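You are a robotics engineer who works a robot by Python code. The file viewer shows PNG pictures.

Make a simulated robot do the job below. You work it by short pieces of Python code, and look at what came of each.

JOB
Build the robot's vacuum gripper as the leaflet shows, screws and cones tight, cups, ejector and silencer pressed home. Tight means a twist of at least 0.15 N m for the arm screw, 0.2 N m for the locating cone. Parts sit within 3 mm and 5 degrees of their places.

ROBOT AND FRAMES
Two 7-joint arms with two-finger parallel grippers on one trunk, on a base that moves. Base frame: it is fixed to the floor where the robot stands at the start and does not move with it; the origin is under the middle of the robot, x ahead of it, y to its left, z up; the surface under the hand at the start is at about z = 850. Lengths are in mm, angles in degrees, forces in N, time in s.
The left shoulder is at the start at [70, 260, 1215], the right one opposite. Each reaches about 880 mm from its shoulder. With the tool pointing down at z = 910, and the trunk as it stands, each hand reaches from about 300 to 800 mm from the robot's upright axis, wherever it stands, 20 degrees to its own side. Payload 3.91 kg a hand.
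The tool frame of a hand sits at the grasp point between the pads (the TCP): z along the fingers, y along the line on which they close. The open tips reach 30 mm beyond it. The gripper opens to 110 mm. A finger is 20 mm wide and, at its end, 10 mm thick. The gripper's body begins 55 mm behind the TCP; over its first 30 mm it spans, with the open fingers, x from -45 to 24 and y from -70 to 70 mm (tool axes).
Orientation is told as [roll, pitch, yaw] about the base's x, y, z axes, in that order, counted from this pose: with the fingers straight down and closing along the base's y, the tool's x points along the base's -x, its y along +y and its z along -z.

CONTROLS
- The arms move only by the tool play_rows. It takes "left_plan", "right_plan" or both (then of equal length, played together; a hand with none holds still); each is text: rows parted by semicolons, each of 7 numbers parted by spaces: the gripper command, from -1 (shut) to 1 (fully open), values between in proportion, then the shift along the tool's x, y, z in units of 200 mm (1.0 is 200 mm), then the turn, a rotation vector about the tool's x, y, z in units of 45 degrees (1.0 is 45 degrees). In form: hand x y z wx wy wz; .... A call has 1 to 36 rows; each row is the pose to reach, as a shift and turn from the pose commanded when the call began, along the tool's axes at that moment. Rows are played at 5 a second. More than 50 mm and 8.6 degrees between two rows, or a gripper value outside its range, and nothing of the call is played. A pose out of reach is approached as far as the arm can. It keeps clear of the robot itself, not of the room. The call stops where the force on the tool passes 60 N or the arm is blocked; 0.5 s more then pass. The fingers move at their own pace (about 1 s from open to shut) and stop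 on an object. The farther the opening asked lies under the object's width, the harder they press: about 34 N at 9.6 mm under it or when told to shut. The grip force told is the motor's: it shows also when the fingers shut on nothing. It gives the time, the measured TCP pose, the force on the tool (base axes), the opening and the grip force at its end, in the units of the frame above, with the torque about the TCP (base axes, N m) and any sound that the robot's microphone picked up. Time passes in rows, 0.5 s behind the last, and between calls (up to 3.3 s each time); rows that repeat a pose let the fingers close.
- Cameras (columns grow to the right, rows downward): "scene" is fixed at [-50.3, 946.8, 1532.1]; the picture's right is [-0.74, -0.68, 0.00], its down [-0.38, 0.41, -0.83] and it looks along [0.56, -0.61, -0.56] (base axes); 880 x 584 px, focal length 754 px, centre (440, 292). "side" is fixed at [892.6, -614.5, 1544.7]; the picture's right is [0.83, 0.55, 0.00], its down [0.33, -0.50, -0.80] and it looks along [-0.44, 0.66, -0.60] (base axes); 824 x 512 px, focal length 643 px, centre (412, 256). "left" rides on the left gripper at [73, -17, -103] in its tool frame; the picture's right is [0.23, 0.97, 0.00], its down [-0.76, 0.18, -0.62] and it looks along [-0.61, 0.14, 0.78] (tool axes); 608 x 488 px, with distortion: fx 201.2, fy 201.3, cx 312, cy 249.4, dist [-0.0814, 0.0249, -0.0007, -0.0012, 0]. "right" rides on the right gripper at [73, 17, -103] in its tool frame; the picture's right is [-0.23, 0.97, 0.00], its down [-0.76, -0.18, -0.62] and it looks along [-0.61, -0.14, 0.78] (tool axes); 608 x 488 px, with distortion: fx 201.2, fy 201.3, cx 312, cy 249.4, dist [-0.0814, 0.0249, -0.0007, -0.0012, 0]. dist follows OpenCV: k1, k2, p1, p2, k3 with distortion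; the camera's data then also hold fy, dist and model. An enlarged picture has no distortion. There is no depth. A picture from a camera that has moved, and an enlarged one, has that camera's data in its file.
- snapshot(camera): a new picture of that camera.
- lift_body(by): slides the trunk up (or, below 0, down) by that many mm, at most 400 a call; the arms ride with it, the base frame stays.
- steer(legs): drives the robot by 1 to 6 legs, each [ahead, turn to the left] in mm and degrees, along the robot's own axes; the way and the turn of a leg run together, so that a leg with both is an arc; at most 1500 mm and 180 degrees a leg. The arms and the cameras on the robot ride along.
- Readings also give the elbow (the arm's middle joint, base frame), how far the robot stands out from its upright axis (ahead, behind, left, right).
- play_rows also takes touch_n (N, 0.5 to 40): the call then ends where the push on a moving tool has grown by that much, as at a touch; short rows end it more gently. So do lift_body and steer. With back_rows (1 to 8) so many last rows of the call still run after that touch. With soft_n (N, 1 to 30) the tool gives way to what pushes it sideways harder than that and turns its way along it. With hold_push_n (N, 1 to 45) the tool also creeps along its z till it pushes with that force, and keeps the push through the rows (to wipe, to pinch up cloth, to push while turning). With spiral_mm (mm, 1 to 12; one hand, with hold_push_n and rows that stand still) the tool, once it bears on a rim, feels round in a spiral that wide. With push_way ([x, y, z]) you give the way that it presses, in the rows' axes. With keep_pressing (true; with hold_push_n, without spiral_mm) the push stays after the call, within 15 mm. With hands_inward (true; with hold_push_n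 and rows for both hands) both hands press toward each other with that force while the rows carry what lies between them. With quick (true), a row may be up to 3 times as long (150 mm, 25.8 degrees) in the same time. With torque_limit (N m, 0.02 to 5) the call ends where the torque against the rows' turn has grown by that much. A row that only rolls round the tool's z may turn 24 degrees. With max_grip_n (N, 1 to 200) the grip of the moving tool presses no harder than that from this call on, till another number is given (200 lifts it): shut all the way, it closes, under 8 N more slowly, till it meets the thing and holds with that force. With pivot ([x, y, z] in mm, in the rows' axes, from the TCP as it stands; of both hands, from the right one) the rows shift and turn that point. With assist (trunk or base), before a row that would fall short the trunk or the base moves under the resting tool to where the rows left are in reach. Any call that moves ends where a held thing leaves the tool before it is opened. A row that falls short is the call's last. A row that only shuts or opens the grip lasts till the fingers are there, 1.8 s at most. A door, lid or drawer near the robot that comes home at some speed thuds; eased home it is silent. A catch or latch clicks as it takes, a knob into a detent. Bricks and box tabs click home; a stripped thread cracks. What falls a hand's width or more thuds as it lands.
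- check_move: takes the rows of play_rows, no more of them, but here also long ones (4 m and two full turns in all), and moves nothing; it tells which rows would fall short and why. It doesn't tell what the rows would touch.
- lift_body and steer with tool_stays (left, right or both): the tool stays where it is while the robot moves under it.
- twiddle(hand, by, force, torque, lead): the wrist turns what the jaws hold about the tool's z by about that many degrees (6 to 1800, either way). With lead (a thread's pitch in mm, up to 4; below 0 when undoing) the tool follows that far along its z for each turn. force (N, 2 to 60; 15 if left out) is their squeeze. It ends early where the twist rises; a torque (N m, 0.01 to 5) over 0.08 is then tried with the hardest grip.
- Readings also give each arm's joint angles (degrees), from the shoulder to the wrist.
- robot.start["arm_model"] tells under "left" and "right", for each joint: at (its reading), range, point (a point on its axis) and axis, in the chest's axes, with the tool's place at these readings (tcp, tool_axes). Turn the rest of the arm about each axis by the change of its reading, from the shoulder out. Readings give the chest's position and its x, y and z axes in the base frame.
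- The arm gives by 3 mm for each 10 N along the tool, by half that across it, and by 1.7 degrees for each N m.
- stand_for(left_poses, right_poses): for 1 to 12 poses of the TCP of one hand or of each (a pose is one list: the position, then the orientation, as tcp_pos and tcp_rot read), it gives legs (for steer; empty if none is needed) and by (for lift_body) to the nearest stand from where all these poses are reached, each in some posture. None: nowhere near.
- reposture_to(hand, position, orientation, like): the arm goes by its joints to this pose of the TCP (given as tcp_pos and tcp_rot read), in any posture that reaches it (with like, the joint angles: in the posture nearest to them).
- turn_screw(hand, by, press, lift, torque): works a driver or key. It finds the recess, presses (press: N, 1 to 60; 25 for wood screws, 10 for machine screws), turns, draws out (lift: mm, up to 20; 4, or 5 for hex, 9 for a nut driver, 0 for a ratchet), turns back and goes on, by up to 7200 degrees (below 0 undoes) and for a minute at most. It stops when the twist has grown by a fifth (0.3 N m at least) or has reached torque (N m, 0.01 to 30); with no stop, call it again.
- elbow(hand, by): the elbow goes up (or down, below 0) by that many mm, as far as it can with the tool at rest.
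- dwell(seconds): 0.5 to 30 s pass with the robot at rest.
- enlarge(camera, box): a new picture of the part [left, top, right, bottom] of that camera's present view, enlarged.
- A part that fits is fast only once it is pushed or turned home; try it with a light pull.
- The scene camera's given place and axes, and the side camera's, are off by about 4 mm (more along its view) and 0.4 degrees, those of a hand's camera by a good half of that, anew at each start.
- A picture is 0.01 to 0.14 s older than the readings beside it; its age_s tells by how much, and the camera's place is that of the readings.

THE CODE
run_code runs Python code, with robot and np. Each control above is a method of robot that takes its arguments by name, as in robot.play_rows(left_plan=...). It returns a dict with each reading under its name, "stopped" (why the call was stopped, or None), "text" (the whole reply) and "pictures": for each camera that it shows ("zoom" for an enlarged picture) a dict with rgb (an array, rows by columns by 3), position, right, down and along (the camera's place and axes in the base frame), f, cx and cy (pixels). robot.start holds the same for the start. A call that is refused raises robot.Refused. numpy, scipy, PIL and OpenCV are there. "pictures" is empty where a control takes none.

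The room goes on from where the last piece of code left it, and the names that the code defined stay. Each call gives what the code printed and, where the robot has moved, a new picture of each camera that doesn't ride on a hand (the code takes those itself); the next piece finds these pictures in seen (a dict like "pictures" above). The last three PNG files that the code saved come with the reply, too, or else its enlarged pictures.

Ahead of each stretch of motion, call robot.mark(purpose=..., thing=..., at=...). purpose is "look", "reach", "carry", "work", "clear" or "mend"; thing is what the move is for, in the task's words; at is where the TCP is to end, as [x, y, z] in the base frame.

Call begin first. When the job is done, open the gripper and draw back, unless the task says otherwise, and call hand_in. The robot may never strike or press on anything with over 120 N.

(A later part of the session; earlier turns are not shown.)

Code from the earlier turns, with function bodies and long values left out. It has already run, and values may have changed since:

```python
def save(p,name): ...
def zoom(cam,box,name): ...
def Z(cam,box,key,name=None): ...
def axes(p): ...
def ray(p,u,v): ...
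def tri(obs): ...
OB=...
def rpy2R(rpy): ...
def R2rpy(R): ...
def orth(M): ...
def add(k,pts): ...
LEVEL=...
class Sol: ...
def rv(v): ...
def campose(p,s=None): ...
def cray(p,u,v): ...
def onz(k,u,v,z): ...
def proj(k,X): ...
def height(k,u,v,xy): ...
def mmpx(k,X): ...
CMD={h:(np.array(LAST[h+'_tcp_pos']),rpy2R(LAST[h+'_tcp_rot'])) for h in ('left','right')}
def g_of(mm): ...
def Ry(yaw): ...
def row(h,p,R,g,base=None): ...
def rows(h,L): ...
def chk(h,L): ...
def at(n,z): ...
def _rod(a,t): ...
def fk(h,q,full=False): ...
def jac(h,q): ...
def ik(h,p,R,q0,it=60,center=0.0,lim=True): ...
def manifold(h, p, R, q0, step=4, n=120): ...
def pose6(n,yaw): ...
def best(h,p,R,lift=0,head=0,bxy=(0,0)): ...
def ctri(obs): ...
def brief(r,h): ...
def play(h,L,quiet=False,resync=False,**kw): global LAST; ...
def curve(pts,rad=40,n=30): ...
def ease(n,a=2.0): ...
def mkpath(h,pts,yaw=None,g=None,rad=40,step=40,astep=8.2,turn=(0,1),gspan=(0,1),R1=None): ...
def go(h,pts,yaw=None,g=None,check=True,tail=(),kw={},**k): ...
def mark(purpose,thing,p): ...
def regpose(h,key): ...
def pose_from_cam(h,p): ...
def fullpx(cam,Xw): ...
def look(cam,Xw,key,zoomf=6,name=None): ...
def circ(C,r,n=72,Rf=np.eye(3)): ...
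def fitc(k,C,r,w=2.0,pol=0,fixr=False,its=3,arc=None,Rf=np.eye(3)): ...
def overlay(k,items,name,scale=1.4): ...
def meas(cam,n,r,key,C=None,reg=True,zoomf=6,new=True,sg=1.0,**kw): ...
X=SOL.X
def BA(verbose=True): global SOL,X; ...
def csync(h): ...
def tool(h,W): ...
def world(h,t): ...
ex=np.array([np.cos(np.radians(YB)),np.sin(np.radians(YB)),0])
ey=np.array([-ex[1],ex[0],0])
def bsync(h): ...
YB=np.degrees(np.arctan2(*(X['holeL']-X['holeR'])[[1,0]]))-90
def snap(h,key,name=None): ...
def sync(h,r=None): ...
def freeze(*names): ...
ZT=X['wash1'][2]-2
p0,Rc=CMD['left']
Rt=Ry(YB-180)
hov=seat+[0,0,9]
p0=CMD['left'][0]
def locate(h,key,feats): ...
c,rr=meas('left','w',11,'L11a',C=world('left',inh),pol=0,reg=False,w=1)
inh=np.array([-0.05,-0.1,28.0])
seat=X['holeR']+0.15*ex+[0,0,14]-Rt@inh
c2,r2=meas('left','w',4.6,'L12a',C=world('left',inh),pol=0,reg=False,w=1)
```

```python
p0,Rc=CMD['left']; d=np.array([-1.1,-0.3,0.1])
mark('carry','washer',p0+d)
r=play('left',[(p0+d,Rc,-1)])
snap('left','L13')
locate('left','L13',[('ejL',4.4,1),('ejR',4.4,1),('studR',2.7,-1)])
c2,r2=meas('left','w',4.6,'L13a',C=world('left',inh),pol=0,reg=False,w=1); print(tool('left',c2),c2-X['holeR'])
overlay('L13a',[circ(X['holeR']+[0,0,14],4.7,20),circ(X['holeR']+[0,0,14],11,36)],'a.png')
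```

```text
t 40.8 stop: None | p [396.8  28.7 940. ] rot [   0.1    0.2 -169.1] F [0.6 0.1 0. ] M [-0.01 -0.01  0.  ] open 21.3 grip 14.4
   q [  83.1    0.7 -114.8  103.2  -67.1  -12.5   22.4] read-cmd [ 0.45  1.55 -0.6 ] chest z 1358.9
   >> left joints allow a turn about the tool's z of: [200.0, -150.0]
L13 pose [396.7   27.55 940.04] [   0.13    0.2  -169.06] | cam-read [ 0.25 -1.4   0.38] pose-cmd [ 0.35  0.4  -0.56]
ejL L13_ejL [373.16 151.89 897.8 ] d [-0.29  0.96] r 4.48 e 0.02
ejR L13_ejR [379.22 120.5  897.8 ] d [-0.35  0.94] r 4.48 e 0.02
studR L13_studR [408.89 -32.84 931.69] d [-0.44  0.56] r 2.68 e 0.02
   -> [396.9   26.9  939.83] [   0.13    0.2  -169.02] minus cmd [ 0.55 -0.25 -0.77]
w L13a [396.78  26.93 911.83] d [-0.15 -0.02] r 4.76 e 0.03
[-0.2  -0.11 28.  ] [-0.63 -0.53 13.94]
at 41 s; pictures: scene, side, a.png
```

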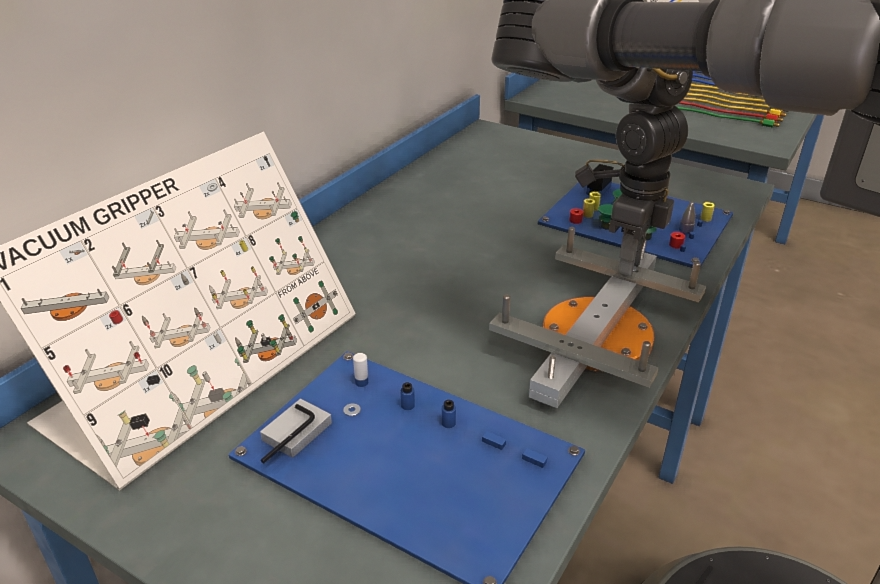

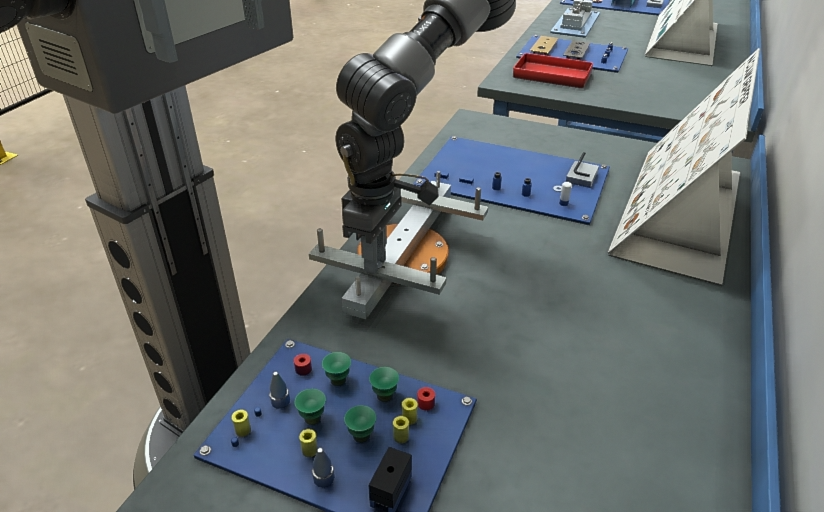

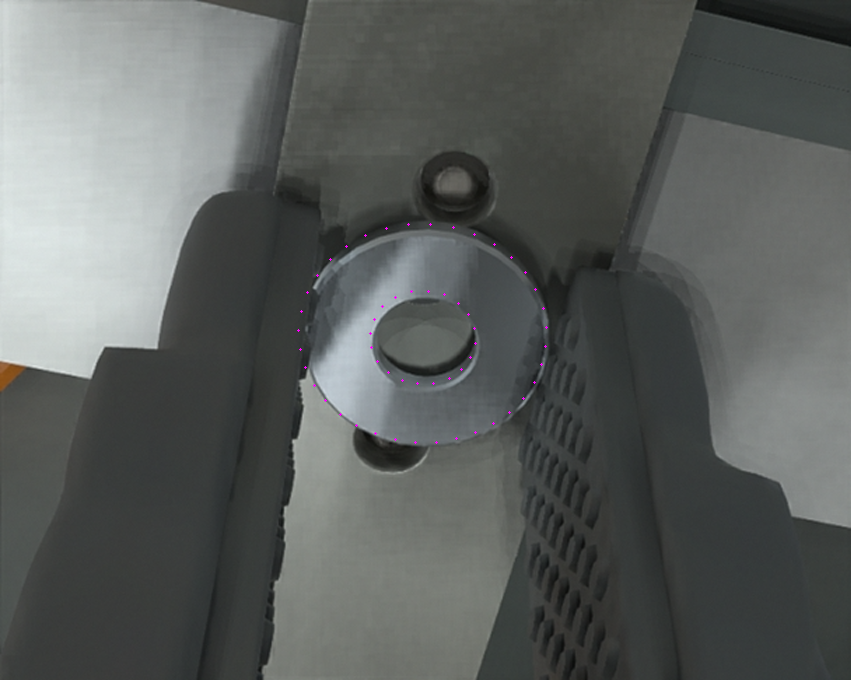

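```python
def loc(W,O): d=np.array(W)-np.array(O); return np.array([d@ex,d@ey,W[2]])
print('key block',[loc(onz('s1',u,v,872),X['wash2']) for u,v in ((487,310),(359,246))])
bsync('left'); p0,Rc=CMD['left']
mark('clear','washer',p0+[0,0,50])
play('left',[(p0,Rc,g_of(32))],quiet=True)
hov=at('wash2',ZT+30+9); mark('reach','washer',hov-[0,0,9])
r=go('left',[[p0[0],p0[1],1000],[hov[0],hov[1],1000],hov],yaw=YB-180,rad=[35,70],step=40)
snap('left','L14','a.png')
locate('left','L14',[('wash2',11,-1)])
print(tool('left',X['wash2']))
look('side',X['holeR'],'sideB',6,'b.png'); look('left',X['sil'],'L14s',5,'c.png');
```

```text
key block [array([  7.94,  30.8 , 872.  ]), array([ 59.27,  29.3 , 872.  ])]
t 45.4 stop: None | p [519.4 491.3 899.7] rot [  -0.2   -0.2 -169.1] F [-0.1  0.1 -0.8] M [-0.03  0.   -0.01] open 32.3 grip 0.0
   q [  83.5   48.4 -124.8   73.1  -50.9    6.3  -50.7] read-cmd [ 1.22 -0.06  2.72] chest z 1357.8
   >> left joints allow a turn about the tool's z of: [130.0, -240.0]
L14 pose [519.19 490.46 899.58] [  -0.24   -0.07 -168.98] | cam-read [-0.11 -0.33 -0.18] pose-cmd [ 1.01 -0.9   2.6 ]
wash2 L14_wash2 [518.13 491.19 860.06] d [-0.06 -0.17] r 10.89 e 0.04
   -> [519.21 490.57 899.54] [  -0.25   -0.07 -168.98] minus cmd [ 1.03 -0.79  2.56]
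[-0.83 -0.75 39.46]
at 45 s; pictures: scene, side, a.png, b.png, c.png
```

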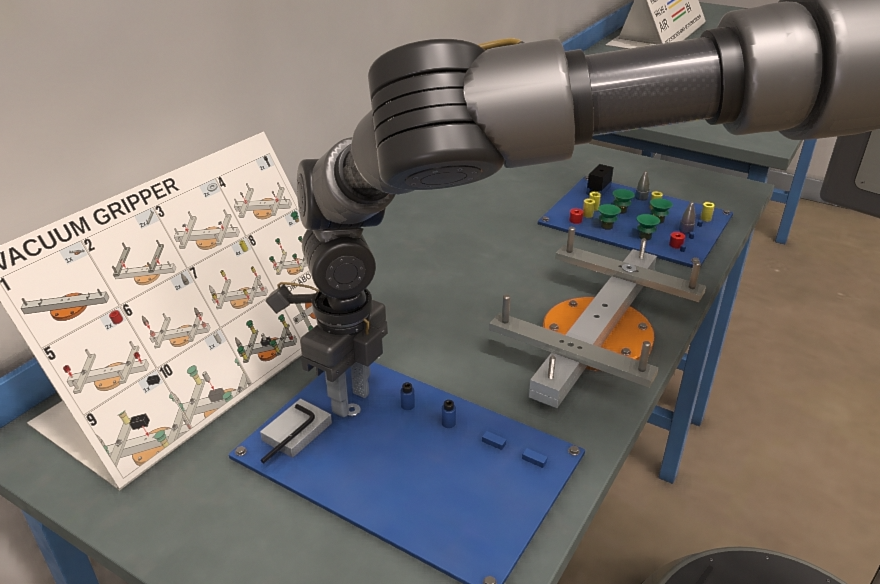

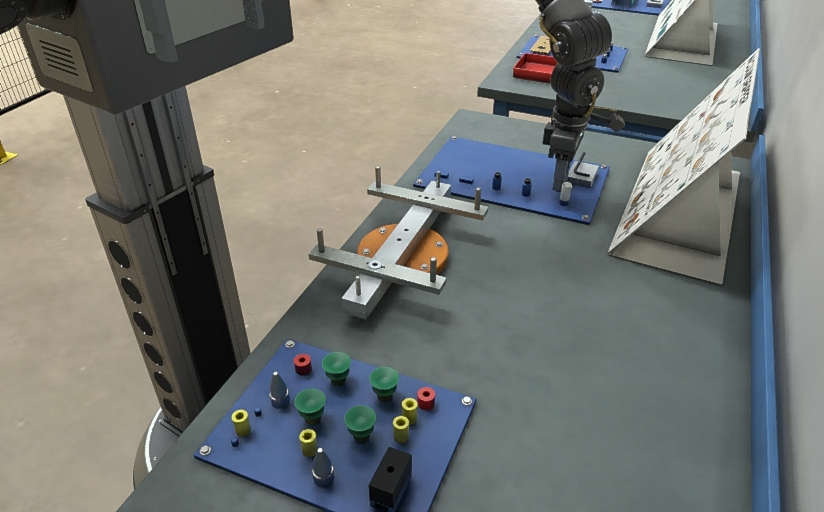

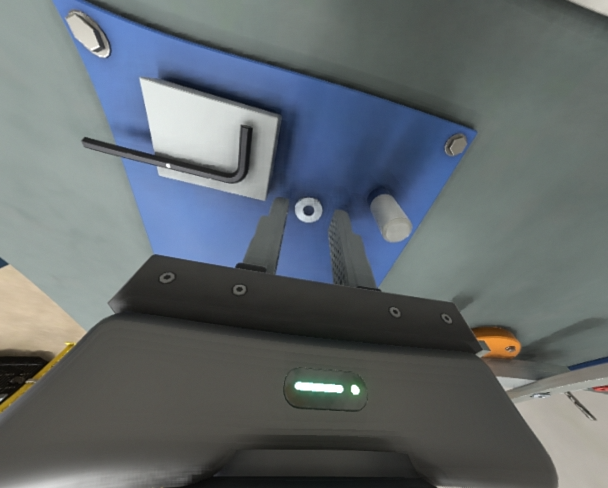

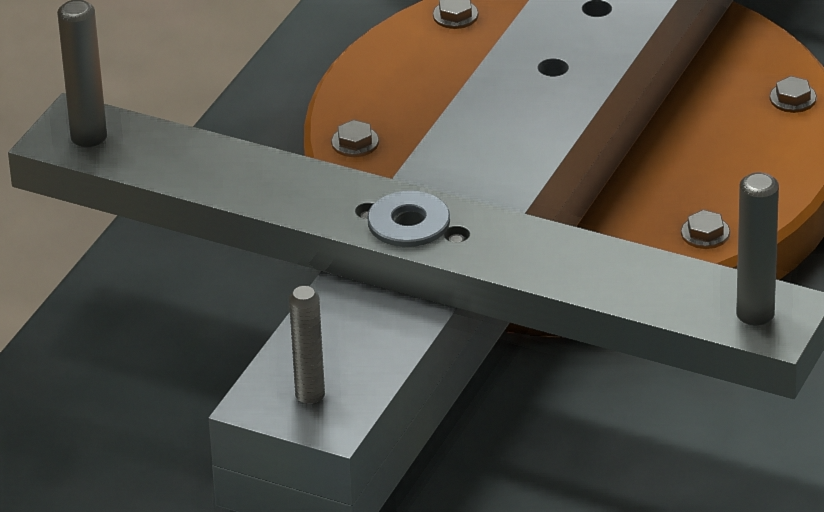

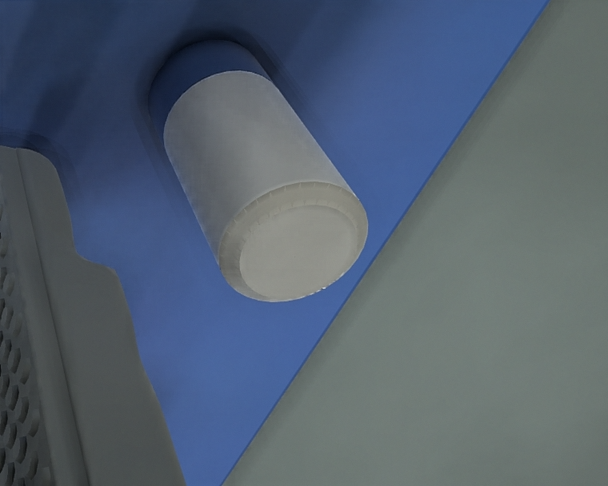

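```python
OB['sil'].append(('L14s',299,250,2))
bsync('left'); g=g_of(32)
tg=at('wash2',ZT+30)+[0.3,-0.2,0]; mark('reach','washer',tg)
r=play('left',[(tg+[0,0,z],Rt,g) for z in (7,3.5,1.5,0,-1,-2,-3)],touch_n=3)
p0,Rc=CMD['left']
r=play('left',[(p0,Rc,g),(p0,Rc,-1)],hold_push_n=2,max_grip_n=16,resync=True)
snap('left','L15')
c,rr=meas('left','w',11,'L15a',C=X['wash2'],pol=-1,reg=False); print(tool('left',c)); overlay('L15a',[circ(c,rr,36)],'a.png')
assert 19<r['left_opening']<23
freeze('wash2')
inh=np.r_[tool('left',c)[:2],28.0]
seat=X['holeL']+[0,0,14]-Rt@inh; hov=seat+[0,0,9]
mark('carry','washer',seat)
p0=CMD['left'][0]
r=go('left',[[p0[0],p0[1],1000],[hov[0],hov[1],1000],hov],yaw=YB-180,rad=[55,40],step=36)
snap('left','L16')
locate('left','L16',[('ejL',4.4,1),('ejR',4.4,1),('studL',2.7,-1)])
c2,r2=meas('left','w',4.6,'L16a',C=world('left',inh),pol=0,reg=False,w=1); print(tool('left',c2),c2-X['holeL'])
overlay('L16a',[circ(c2,r2,20),circ(X['holeL']+[0,0,12],4.7,20),circ(X['holeL']+[0,0,12]+13*ex,3.55,20)],'b.png')
```

```text
t 47.3 stop: stopped in row 7 (left hand): the force on the tool changed by as much as was asked; the commanded pose now lies on the row's line, as far along as the tool got | p [520.4 491.7 887.5] rot [  -0.2   -0.1 -169.1] F [ 0.   0.5 -0.4] M [-0.02  0.02  0.02] open 32.3 grip 0.0
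   q [  81.8   47.8 -124.6   71.6  -49.7    6.4  -51.1] read-cmd [1.92 0.58 2.52] chest z 1357.7
   >> left joints allow a turn about the tool's z of: [130.0, -240.0]
   >> stopped in row 7 (left hand): the force on the tool changed by as much as was asked; the commanded pose now lies on the row's line, as far along as the tool got
t 48.8 stop: None | p [520.6 491.9 887.5] rot [  -0.1    0.  -169.1] F [0.6 0.4 2.6] M [-0.07  0.01 -0.03] open 20.0 grip 13.3
   q [  81.7   47.8 -124.6   71.5  -49.5    6.5  -51.2] read-cmd [0.45 1.25 0.1 ] chest z 1357.8
   >> left joints allow a turn about the tool's z of: [130.0, -240.0]
L15 pose [520.01 491.21 887.28] [  -0.07    0.05 -169.09] | cam-read [-1.4   0.14 -0.49] pose-cmd [-0.34  0.36 -0.12]
w L15a [518.18 491.1  860.09] d [-0.   -0.22] r 10.91 e 0.06
[-1.84 -0.21 27.19]
t 52.1 stop: None | p [356.7 243.4 950.1] rot [  -0.2   -0.1 -169. ] F [-0.5  0.2 -0.5] M [ 0.03 -0.03  0.  ] open 20.0 grip 13.1
   q [  85.    34.8 -120.5  127.9  -65.1  -23.1   10. ] read-cmd [-0.65 -0.1   1.22] chest z 1357.3
   >> left joints allow a turn about the tool's z of: [180.0, -160.0]
L16 pose [356.23 242.58 949.72] [  -0.19    0.05 -168.97] | cam-read [-0.98 -0.29 -1.02] pose-cmd [-1.12 -0.92  0.85]
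ejL L16_ejL [373.92 150.41 897.87] d [ 0.48 -0.62] r 4.42 e 0.03
ejR L16_ejR [380.09 119.04 897.88] d [ 0.54 -0.63] r 4.41 e 0.03
studL L16_studL [343.74 303.71 931.62] d [-0.21 -0.22] r 2.69 e 0.02
   -> [355.98 242.88 949.38] [  -0.18    0.01 -169.11] minus cmd [-1.37 -0.62  0.51]
w L16a [353.45 242.66 921.38] d [-0.67 -0.17] r 4.73 e 0.04
[-2.53 -0.17 28.  ] [-2.11 -0.65 23.44]
at 52 s; pictures: scene, side, a.png, b.png
```

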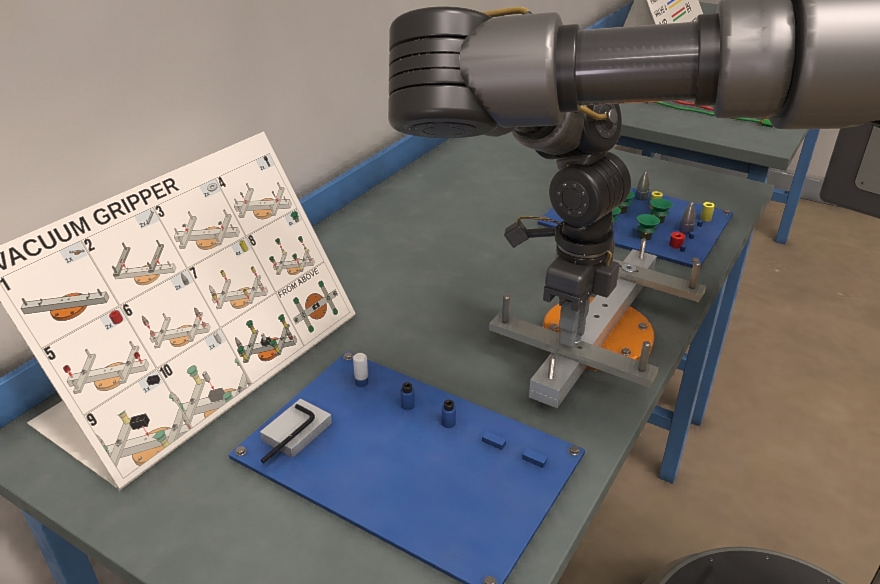

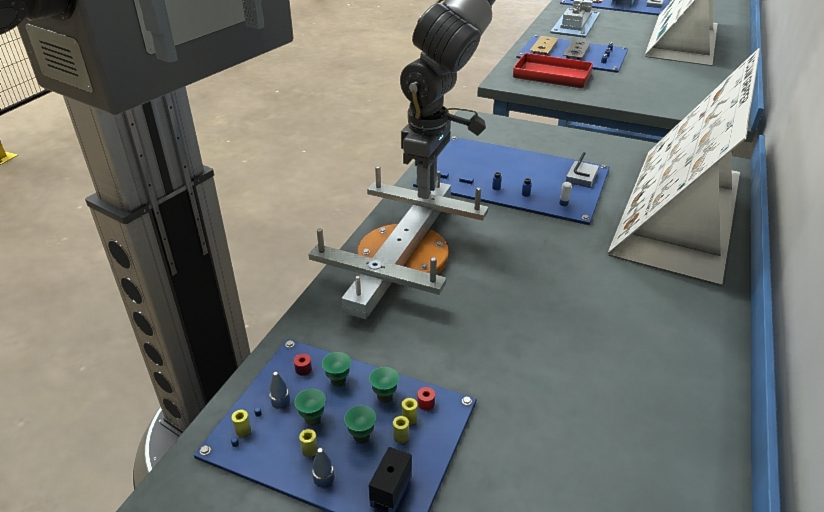

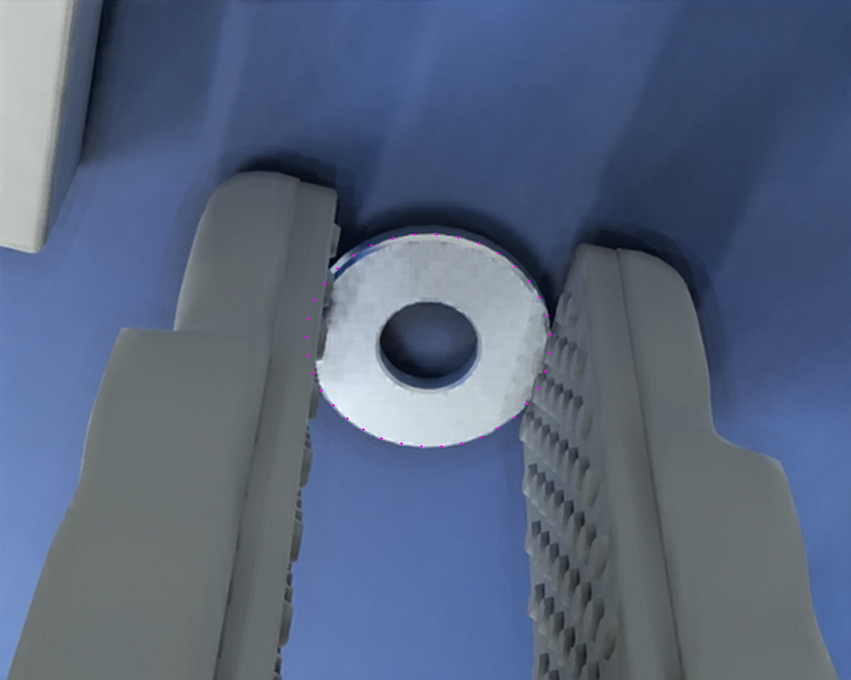

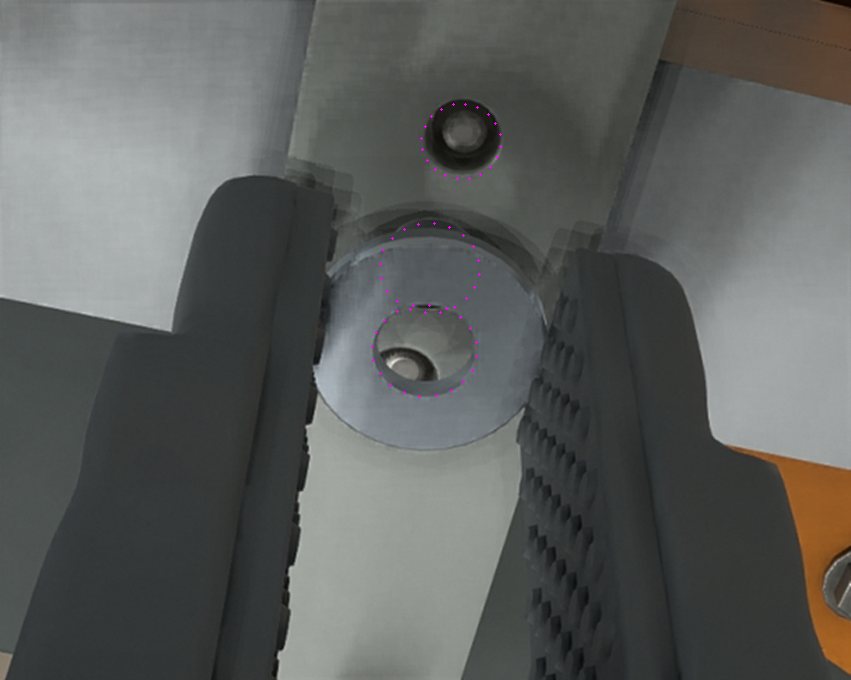

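```python
inh=np.array([-2.45,-0.17,28.0]); bsync('left')
seat=X['holeL']+0.2*ex+[0,0,14]-Rt@inh; print(seat,CMD['left'][0])
mark('carry','washer',seat)
r=play('left',[(seat+[0,0,z],Rt,-1) for z in (6,3,1,0)])
snap('left','L17')
locate('left','L17',[('ejL',4.4,1),('ejR',4.4,1),('studL',2.7,-1)])
c2,r2=meas('left','w',4.6,'L17a',C=world('left',inh),pol=0,reg=False,w=1); print(tool('left',c2),c2-X['holeL'])
overlay('L17a',[circ(X['holeL']+[0,0,14],4.7,20),circ(X['holeL']+[0,0,14],11,36)],'a.png')
```

```text
[358.19 243.64 939.94] [355.98 242.88 949.38]
t 53.1 stop: None | p [358.2 245.1 939.8] rot [   0.2    0.2 -169.1] F [0.4 0.3 0.9] M [ 0.01  0.05 -0.05] open 19.9 grip 16.9
   q [  83.6   35.4 -120.5  126.4  -64.   -24.2    7.8] read-cmd [ 0.01  1.46 -0.14] chest z 1357.4
   >> left joints allow a turn about the tool's z of: [180.0, -160.0]
L17 pose [358.09 244.24 939.48] [   0.34    0.17 -168.95] | cam-read [ 0.23 -0.41 -0.82] pose-cmd [-0.1   0.6  -0.46]
ejL L17_ejL [373.54 151.09 897.94] d [0.03 0.11] r 4.41 e 0.03
ejR L17_ejR [379.66 119.67 897.94] d [0.05 0.03] r 4.41 e 0.03
studL L17_studL [343.85 303.77 931.72] d [-0.09 -0.14] r 2.66 e 0.02
   -> [358.2 244.3 939.6] [   0.33    0.17 -169.  ] minus cmd [ 0.01  0.65 -0.34]
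w L17a [355.83 243.89 911.59] d [-0.04  0.04] r 4.64 e 0.08
[-2.48 -0.22 28.  ] [ 0.28  0.58 13.65]
at 53 s; pictures: scene, side, a.png
```

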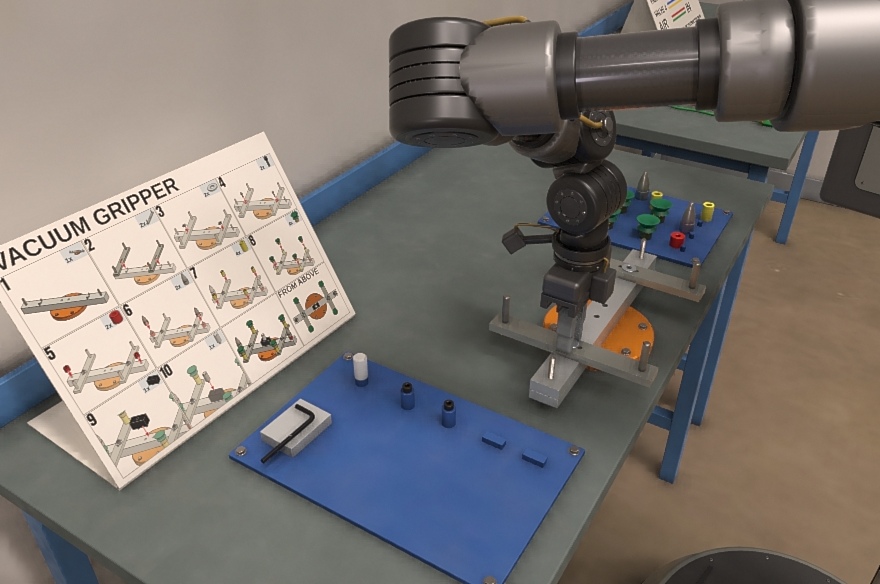

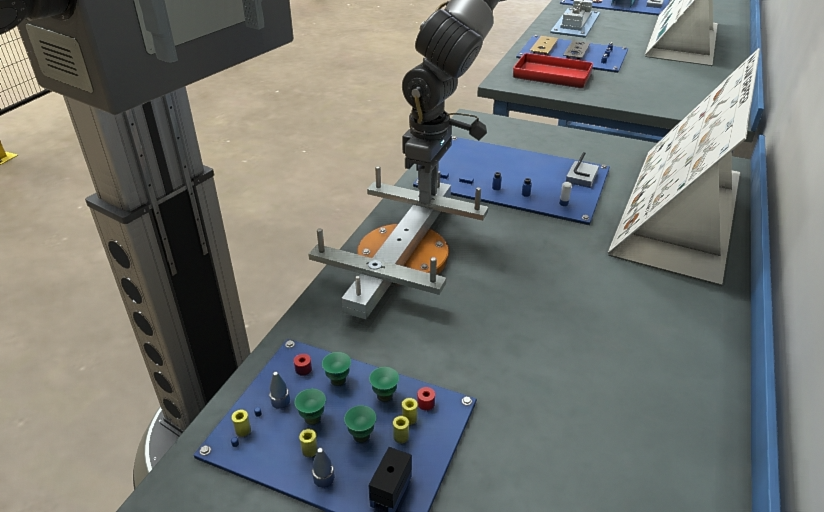

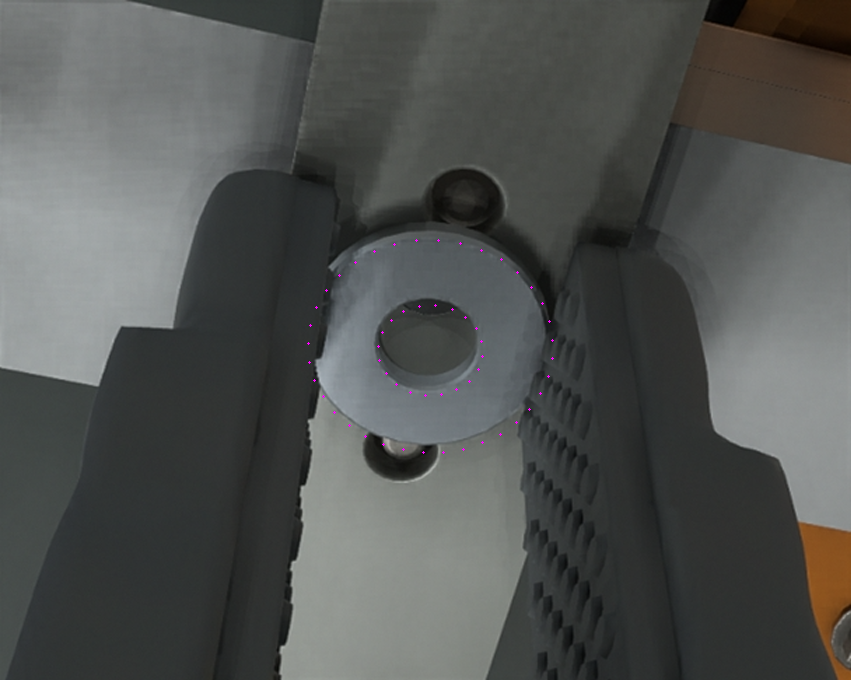

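```python
bsync('left'); p0,Rc=CMD['left']
mark('clear','washer',p0+[0,0,40])
play('left',[(p0+[0,0,.3],Rc,g_of(28))],quiet=True)
hov=at('screw1',926); mark('reach','arm screw',at('screw1',915.8))
r=go('left',[[p0[0],p0[1],992],[hov[0],hov[1],985],hov],yaw=YB-180,g=g_of(24),gspan=(.2,.8),rad=[30,50],step=32)
snap('left','L18')
look('left',X['screw1'],'L18a',6); look('left',X['screw2'],'L18b',6)
overlay('L18a',[circ(X['screw1'],6.4,24),X['screw1']],'a.png');overlay('L18b',[circ(X['screw2'],6.4,24),X['screw2']],'b.png')
look('scene',X['holeL'],'sceneB',6,'c.png');
```

```text
t 56.6 stop: None | p [411.8 425.4 924.7] rot [   0.1   -0.2 -169.1] F [ 0.2 -0.3 -0.1] M [0.01 0.02 0.03] open 23.8 grip 0.0
   q [  87.    58.9 -123.7  107.4  -55.4  -11.5  -33.8] read-cmd [ 0.58  1.02 -1.3 ] chest z 1356.5
   >> left joints allow a turn about the tool's z of: [140.0, -210.0]
L18 pose [411.47 424.64 924.74] [   0.23   -0.24 -169.09] | cam-read [-0.51 -0.09  0.38] pose-cmd [ 0.25  0.26 -1.26]
at 57 s; pictures: scene, side, a.png, b.png, c.png
```

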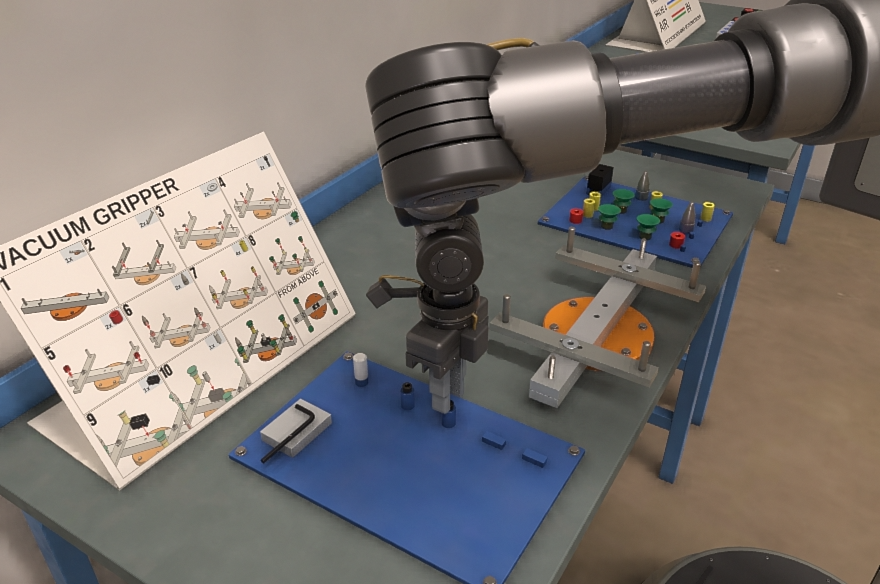

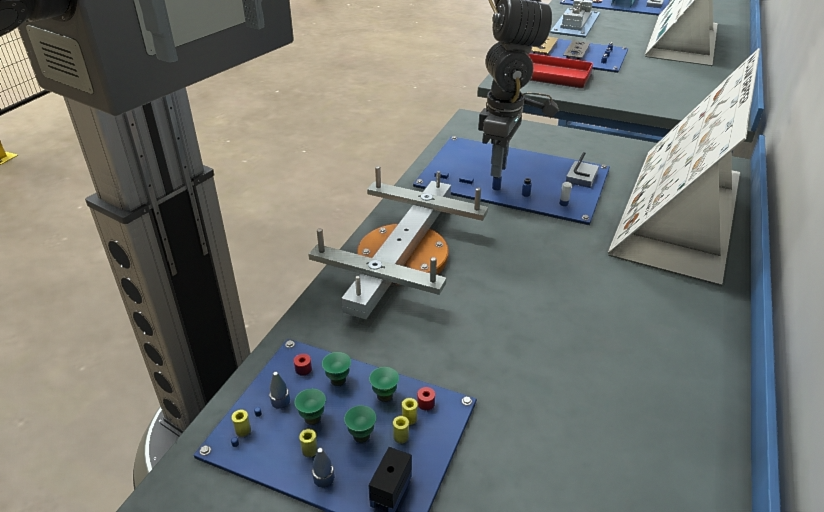

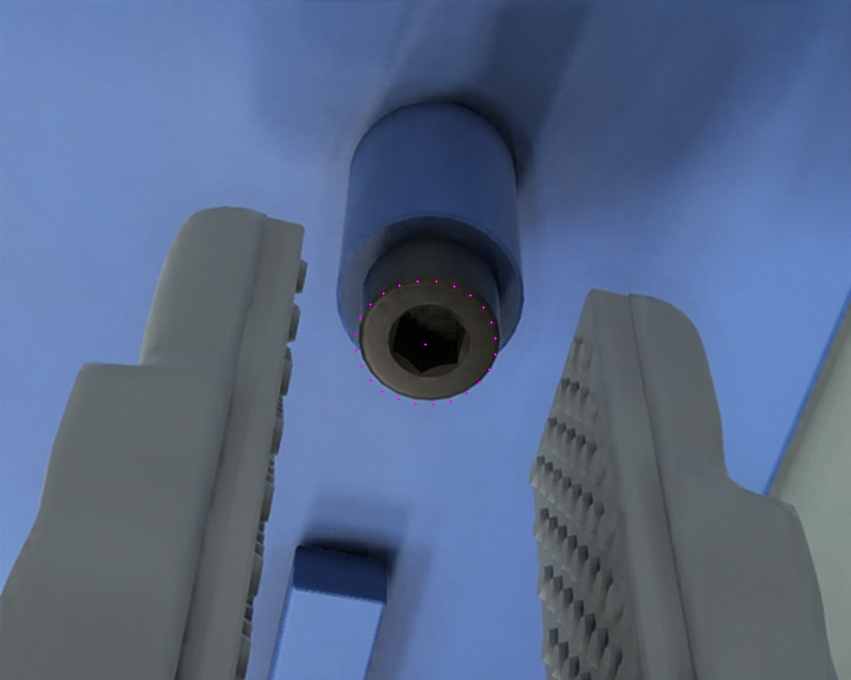

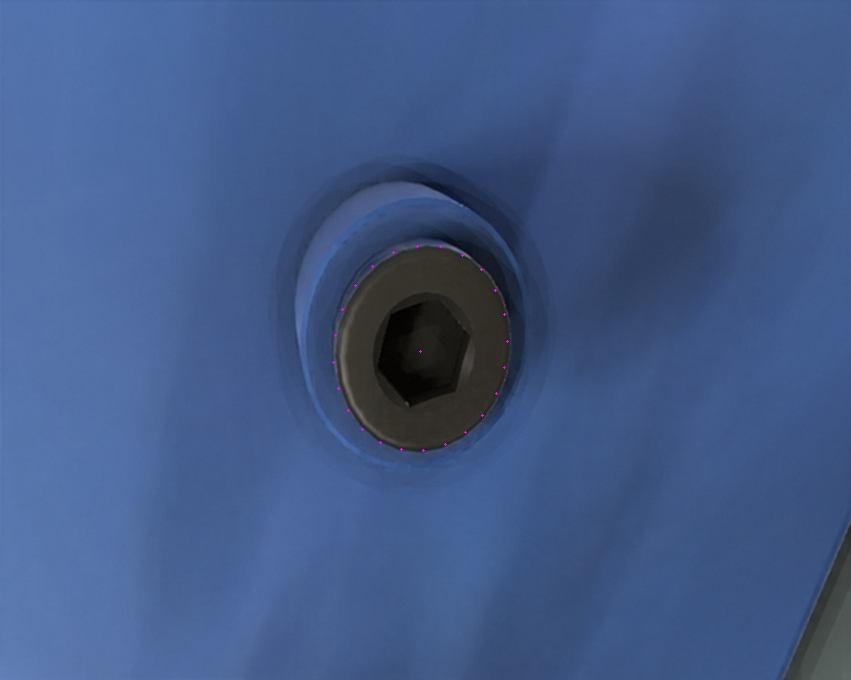

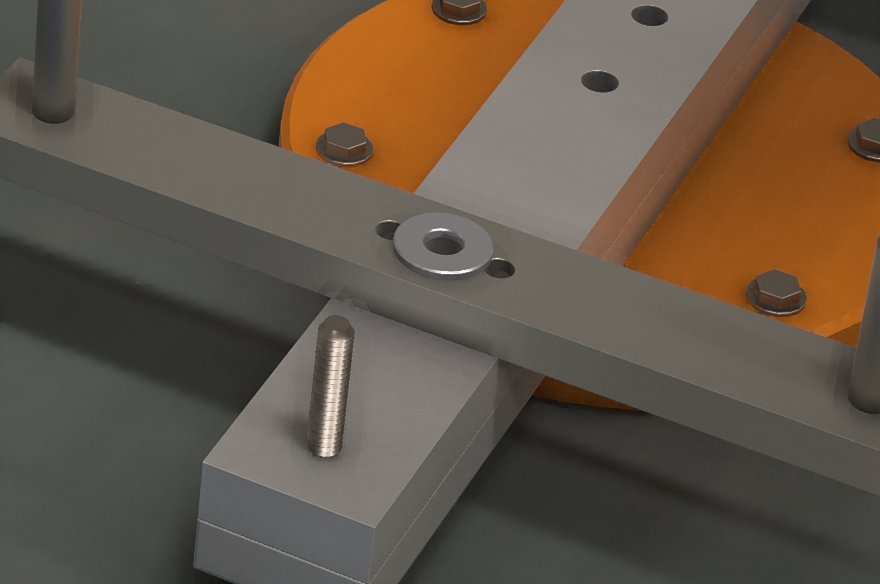

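```python
OB['screw1'].append(('L18a',429/1.4,341/1.4,.7)); OB['screw2'].append(('L18b',424/1.4,348/1.4,1))
LEVEL.append(['screw1','screw2'])
BA(False); print(X['screw1'],X['screw2'],tool('left',X['screw1']))
bsync('left'); tg=at('screw1',X['screw1'][2]+23.2); g=g_of(24)
mark('reach','arm screw',tg)
r=play('left',[(tg+[0,0,4],Rt,g),(tg+[0,0,1],Rt,g),(tg,Rt,g),(tg,Rt,-1)],max_grip_n=200)
snap('left','L19')
look('left',X['screw1'],'L19a',6); look('left',X['screw2'],'L19b',6)
overlay('L19a',[circ(X['screw1'],6.4,24),X['screw1']],'a.png');overlay('L19b',[circ(X['screw2'],6.4,24),X['screw2']],'b.png')
```

```text
[411.23 424.31 892.9 ] [471.99 436.14 892.88] [ 0.06  0.37 31.98]
t 57.9 stop: None | p [411.7 424.7 916.9] rot [  -0.6    0.  -169.1] F [ 0.1  0.5 -0.8] M [-0.02  0.01  0.03] open 11.5 grip 33.7
   q [  85.6   57.9 -123.8  106.5  -54.7  -12.5  -33.6] read-cmd [0.47 0.39 0.8 ] chest z 1356.5
   >> left joints allow a turn about the tool's z of: [140.0, -210.0]
L19 pose [411.92 423.62 916.95] [  -0.52    0.04 -169.11] | cam-read [ 1.33 -1.15  0.39] pose-cmd [ 0.69 -0.69  0.85]
at 58 s; pictures: scene, side, a.png, b.png
```

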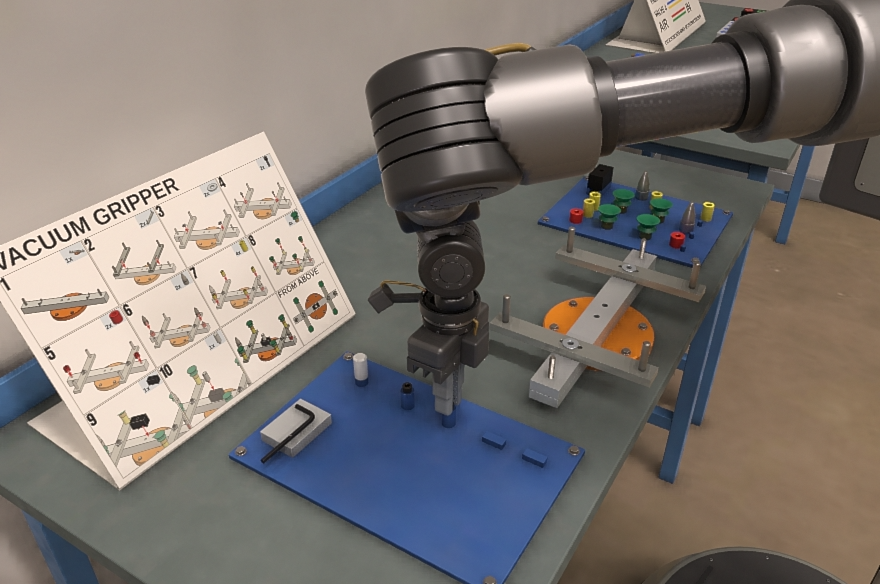

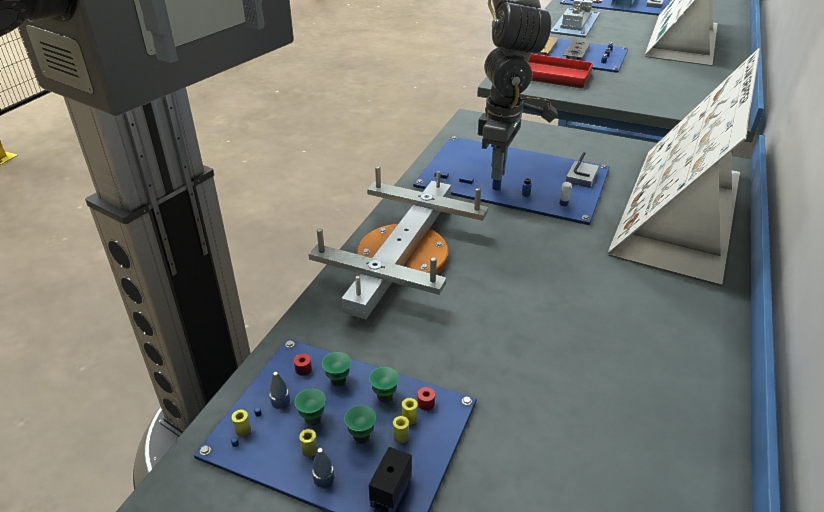

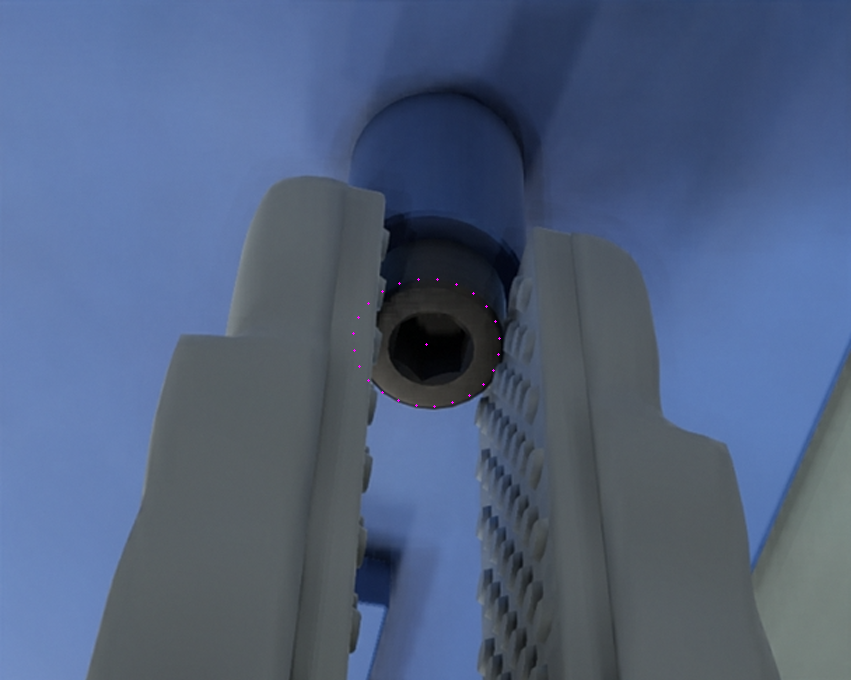

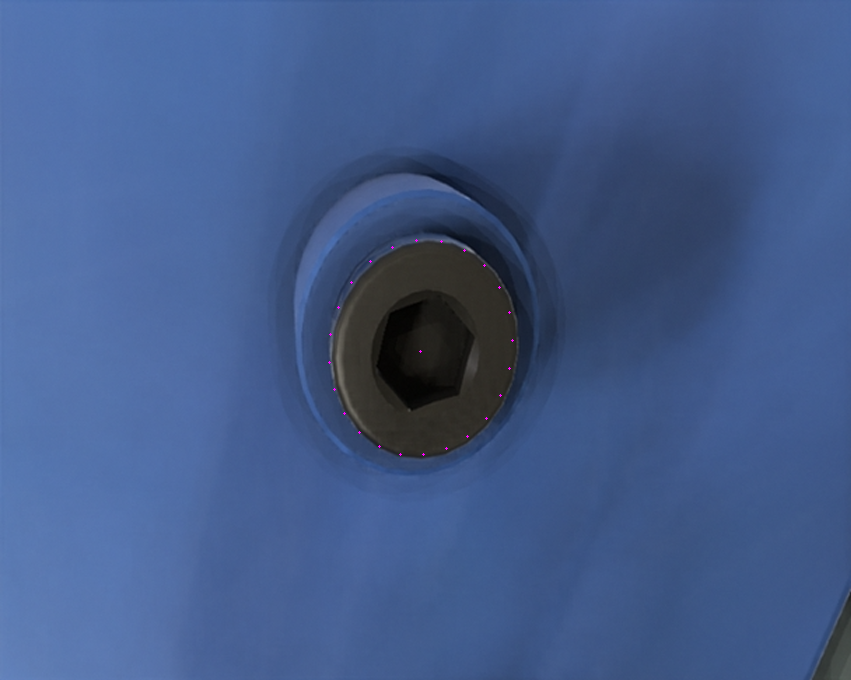

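```python
OB['screw2'].append(('L19b',425/1.4,349/1.4,1)); BA(False)
c=onz('L19a',431/1.4,348/1.4,X['screw1'][2]); inh=tool('left',c); print(inh)
freeze('screw1')
bsync('left'); p0=CMD['left'][0]
hov=X['holeR']+[0,0,14+7+33]-Rt@inh
mark('carry','arm screw',hov-[0,0,20])
r=go('left',[[p0[0],p0[1],1002],[hov[0],hov[1],1002],hov],yaw=YB-180,rad=[48,25],step=34)
snap('left','L20')
locate('left','L20',[('ejL',4.4,1),('ejR',4.4,1),('studR',2.7,-1)])
look('left',world('left',inh+[0,0,20]),'L20a',6); overlay('L20a',[circ(world('left',inh),6.4,24),circ(X['holeR']+[0,0,14],4.7,20),circ(X['holeR']+[0,0,14],11,36)],'a.png')
look('side',world('left',inh+[0,0,20]),'sideB',6,'b.png');look('scene',world('left',inh+[0,0,20]),'sceneB',6,'c.png');
```

```text
[-0.91 -0.07 24.06]
t 61.7 stop: None | p [397.8  29.1 977.2] rot [   0.2    0.  -169.1] F [0.2 0.7 0.2] M [0.   0.05 0.01] open 11.4 grip 34.1
   q [  87.4    1.4 -112.1  107.5  -69.3   -9.2   25.9] read-cmd [-0.57  1.55  1.2 ] chest z 1357.6
   >> left joints allow a turn about the tool's z of: [210.0, -150.0]
L20 pose [397.39  27.89 976.88] [   0.25    0.09 -169.02] | cam-read [-0.78 -1.6  -0.84] pose-cmd [-0.98  0.34  0.87]
ejL L20_ejL [372.88 151.37 897.91] d [-0.63  0.39] r 4.48 e 0.02
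ejR L20_ejR [378.9  119.96 897.92] d [-0.71  0.34] r 4.49 e 0.02
studR L20_studR [408.64 -33.61 931.77] d [-0.66 -0.35] r 2.68 e 0.02
   -> [397.69  27.82 976.32] [   0.25    0.12 -169.  ] minus cmd [-0.67  0.27  0.31]
at 62 s; pictures: scene, side, a.png, b.png, c.png
```

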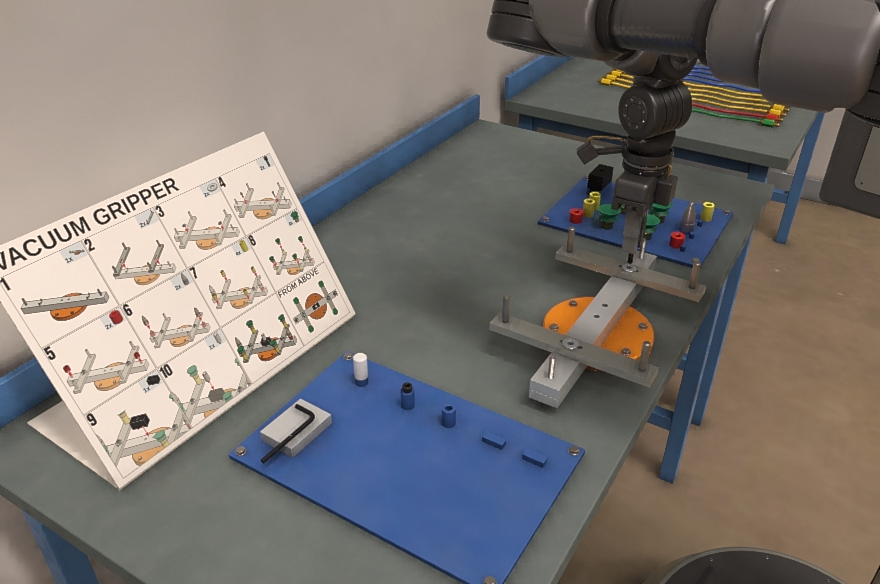

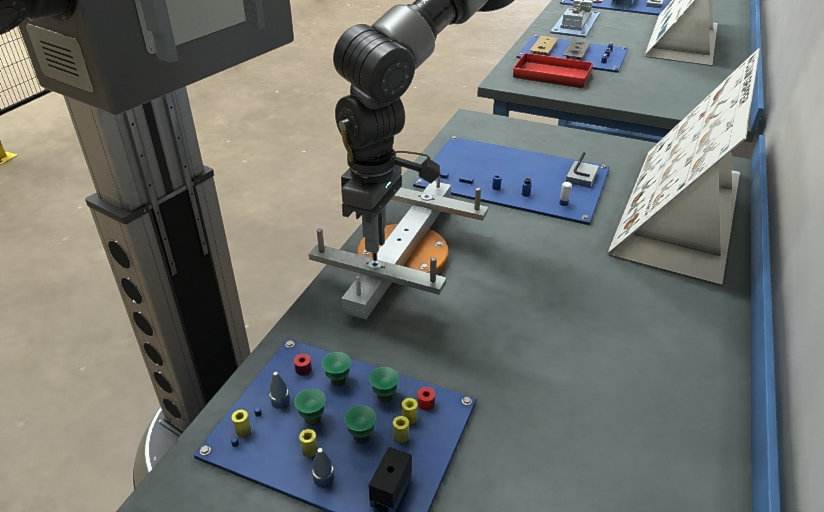

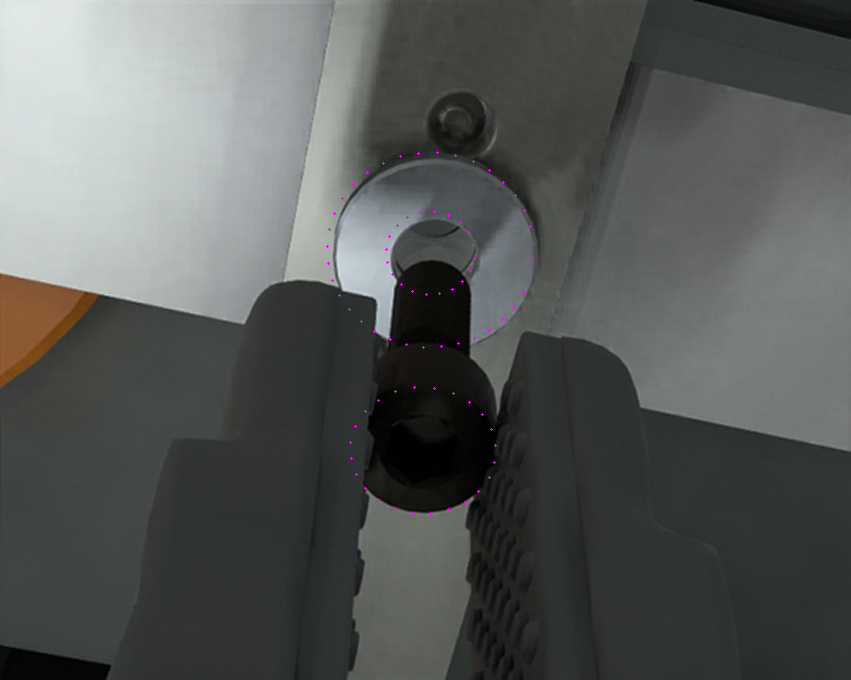

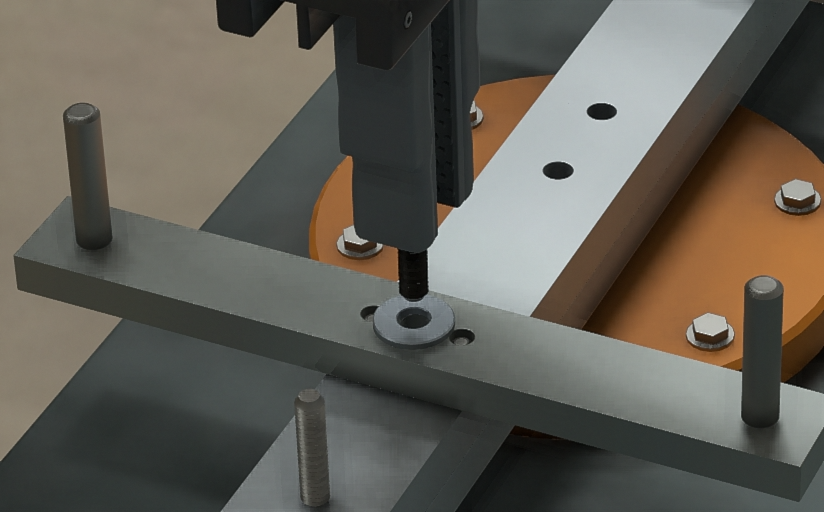

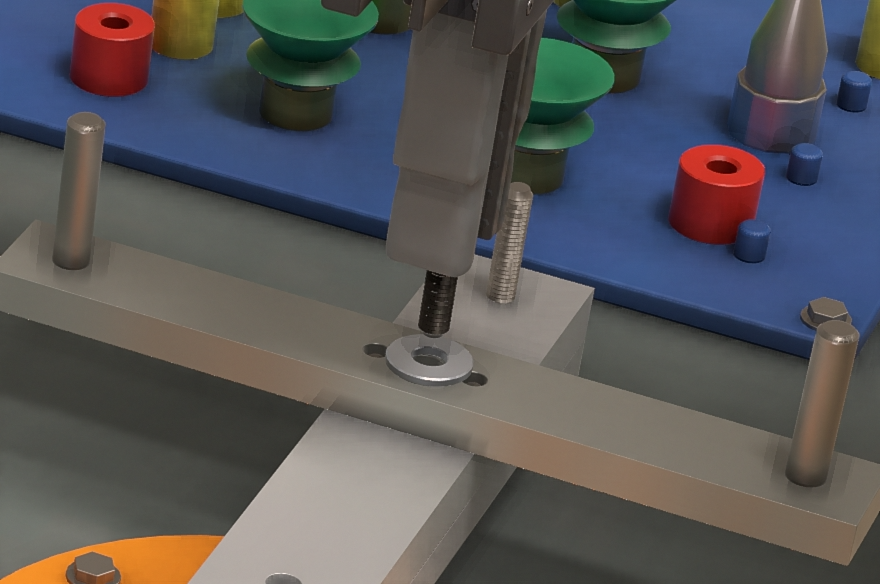

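```python
tip,e=ctri([('sideB',413.5,293),('sceneB',433.5,328)]); print(tip,e,tool('left',tip))
w,rr=meas('left','w',11,'L20a',C=X['holeR']+[-.6,-.5,14],new=False,w=1,reg=False,arc=(-100,120)); print(w-X['holeR'])
print('tip edge in hand cam',tool('left',onz('L20a',434/1.4,261/1.4,tip[2]+1)))
```

```text
[397.52  26.65 920.83] [0.1 0.1] [-0.5   0.87 55.49]
w L20a [397.34  26.79 911.97] d [ 0.54 -0.15] r 10.73 e 0.06
[-0.06 -0.65 14.  ]
tip edge in hand cam [ 3.14 -0.23 54.49]
at 62 s; pictures: none, as the robot has not moved
```

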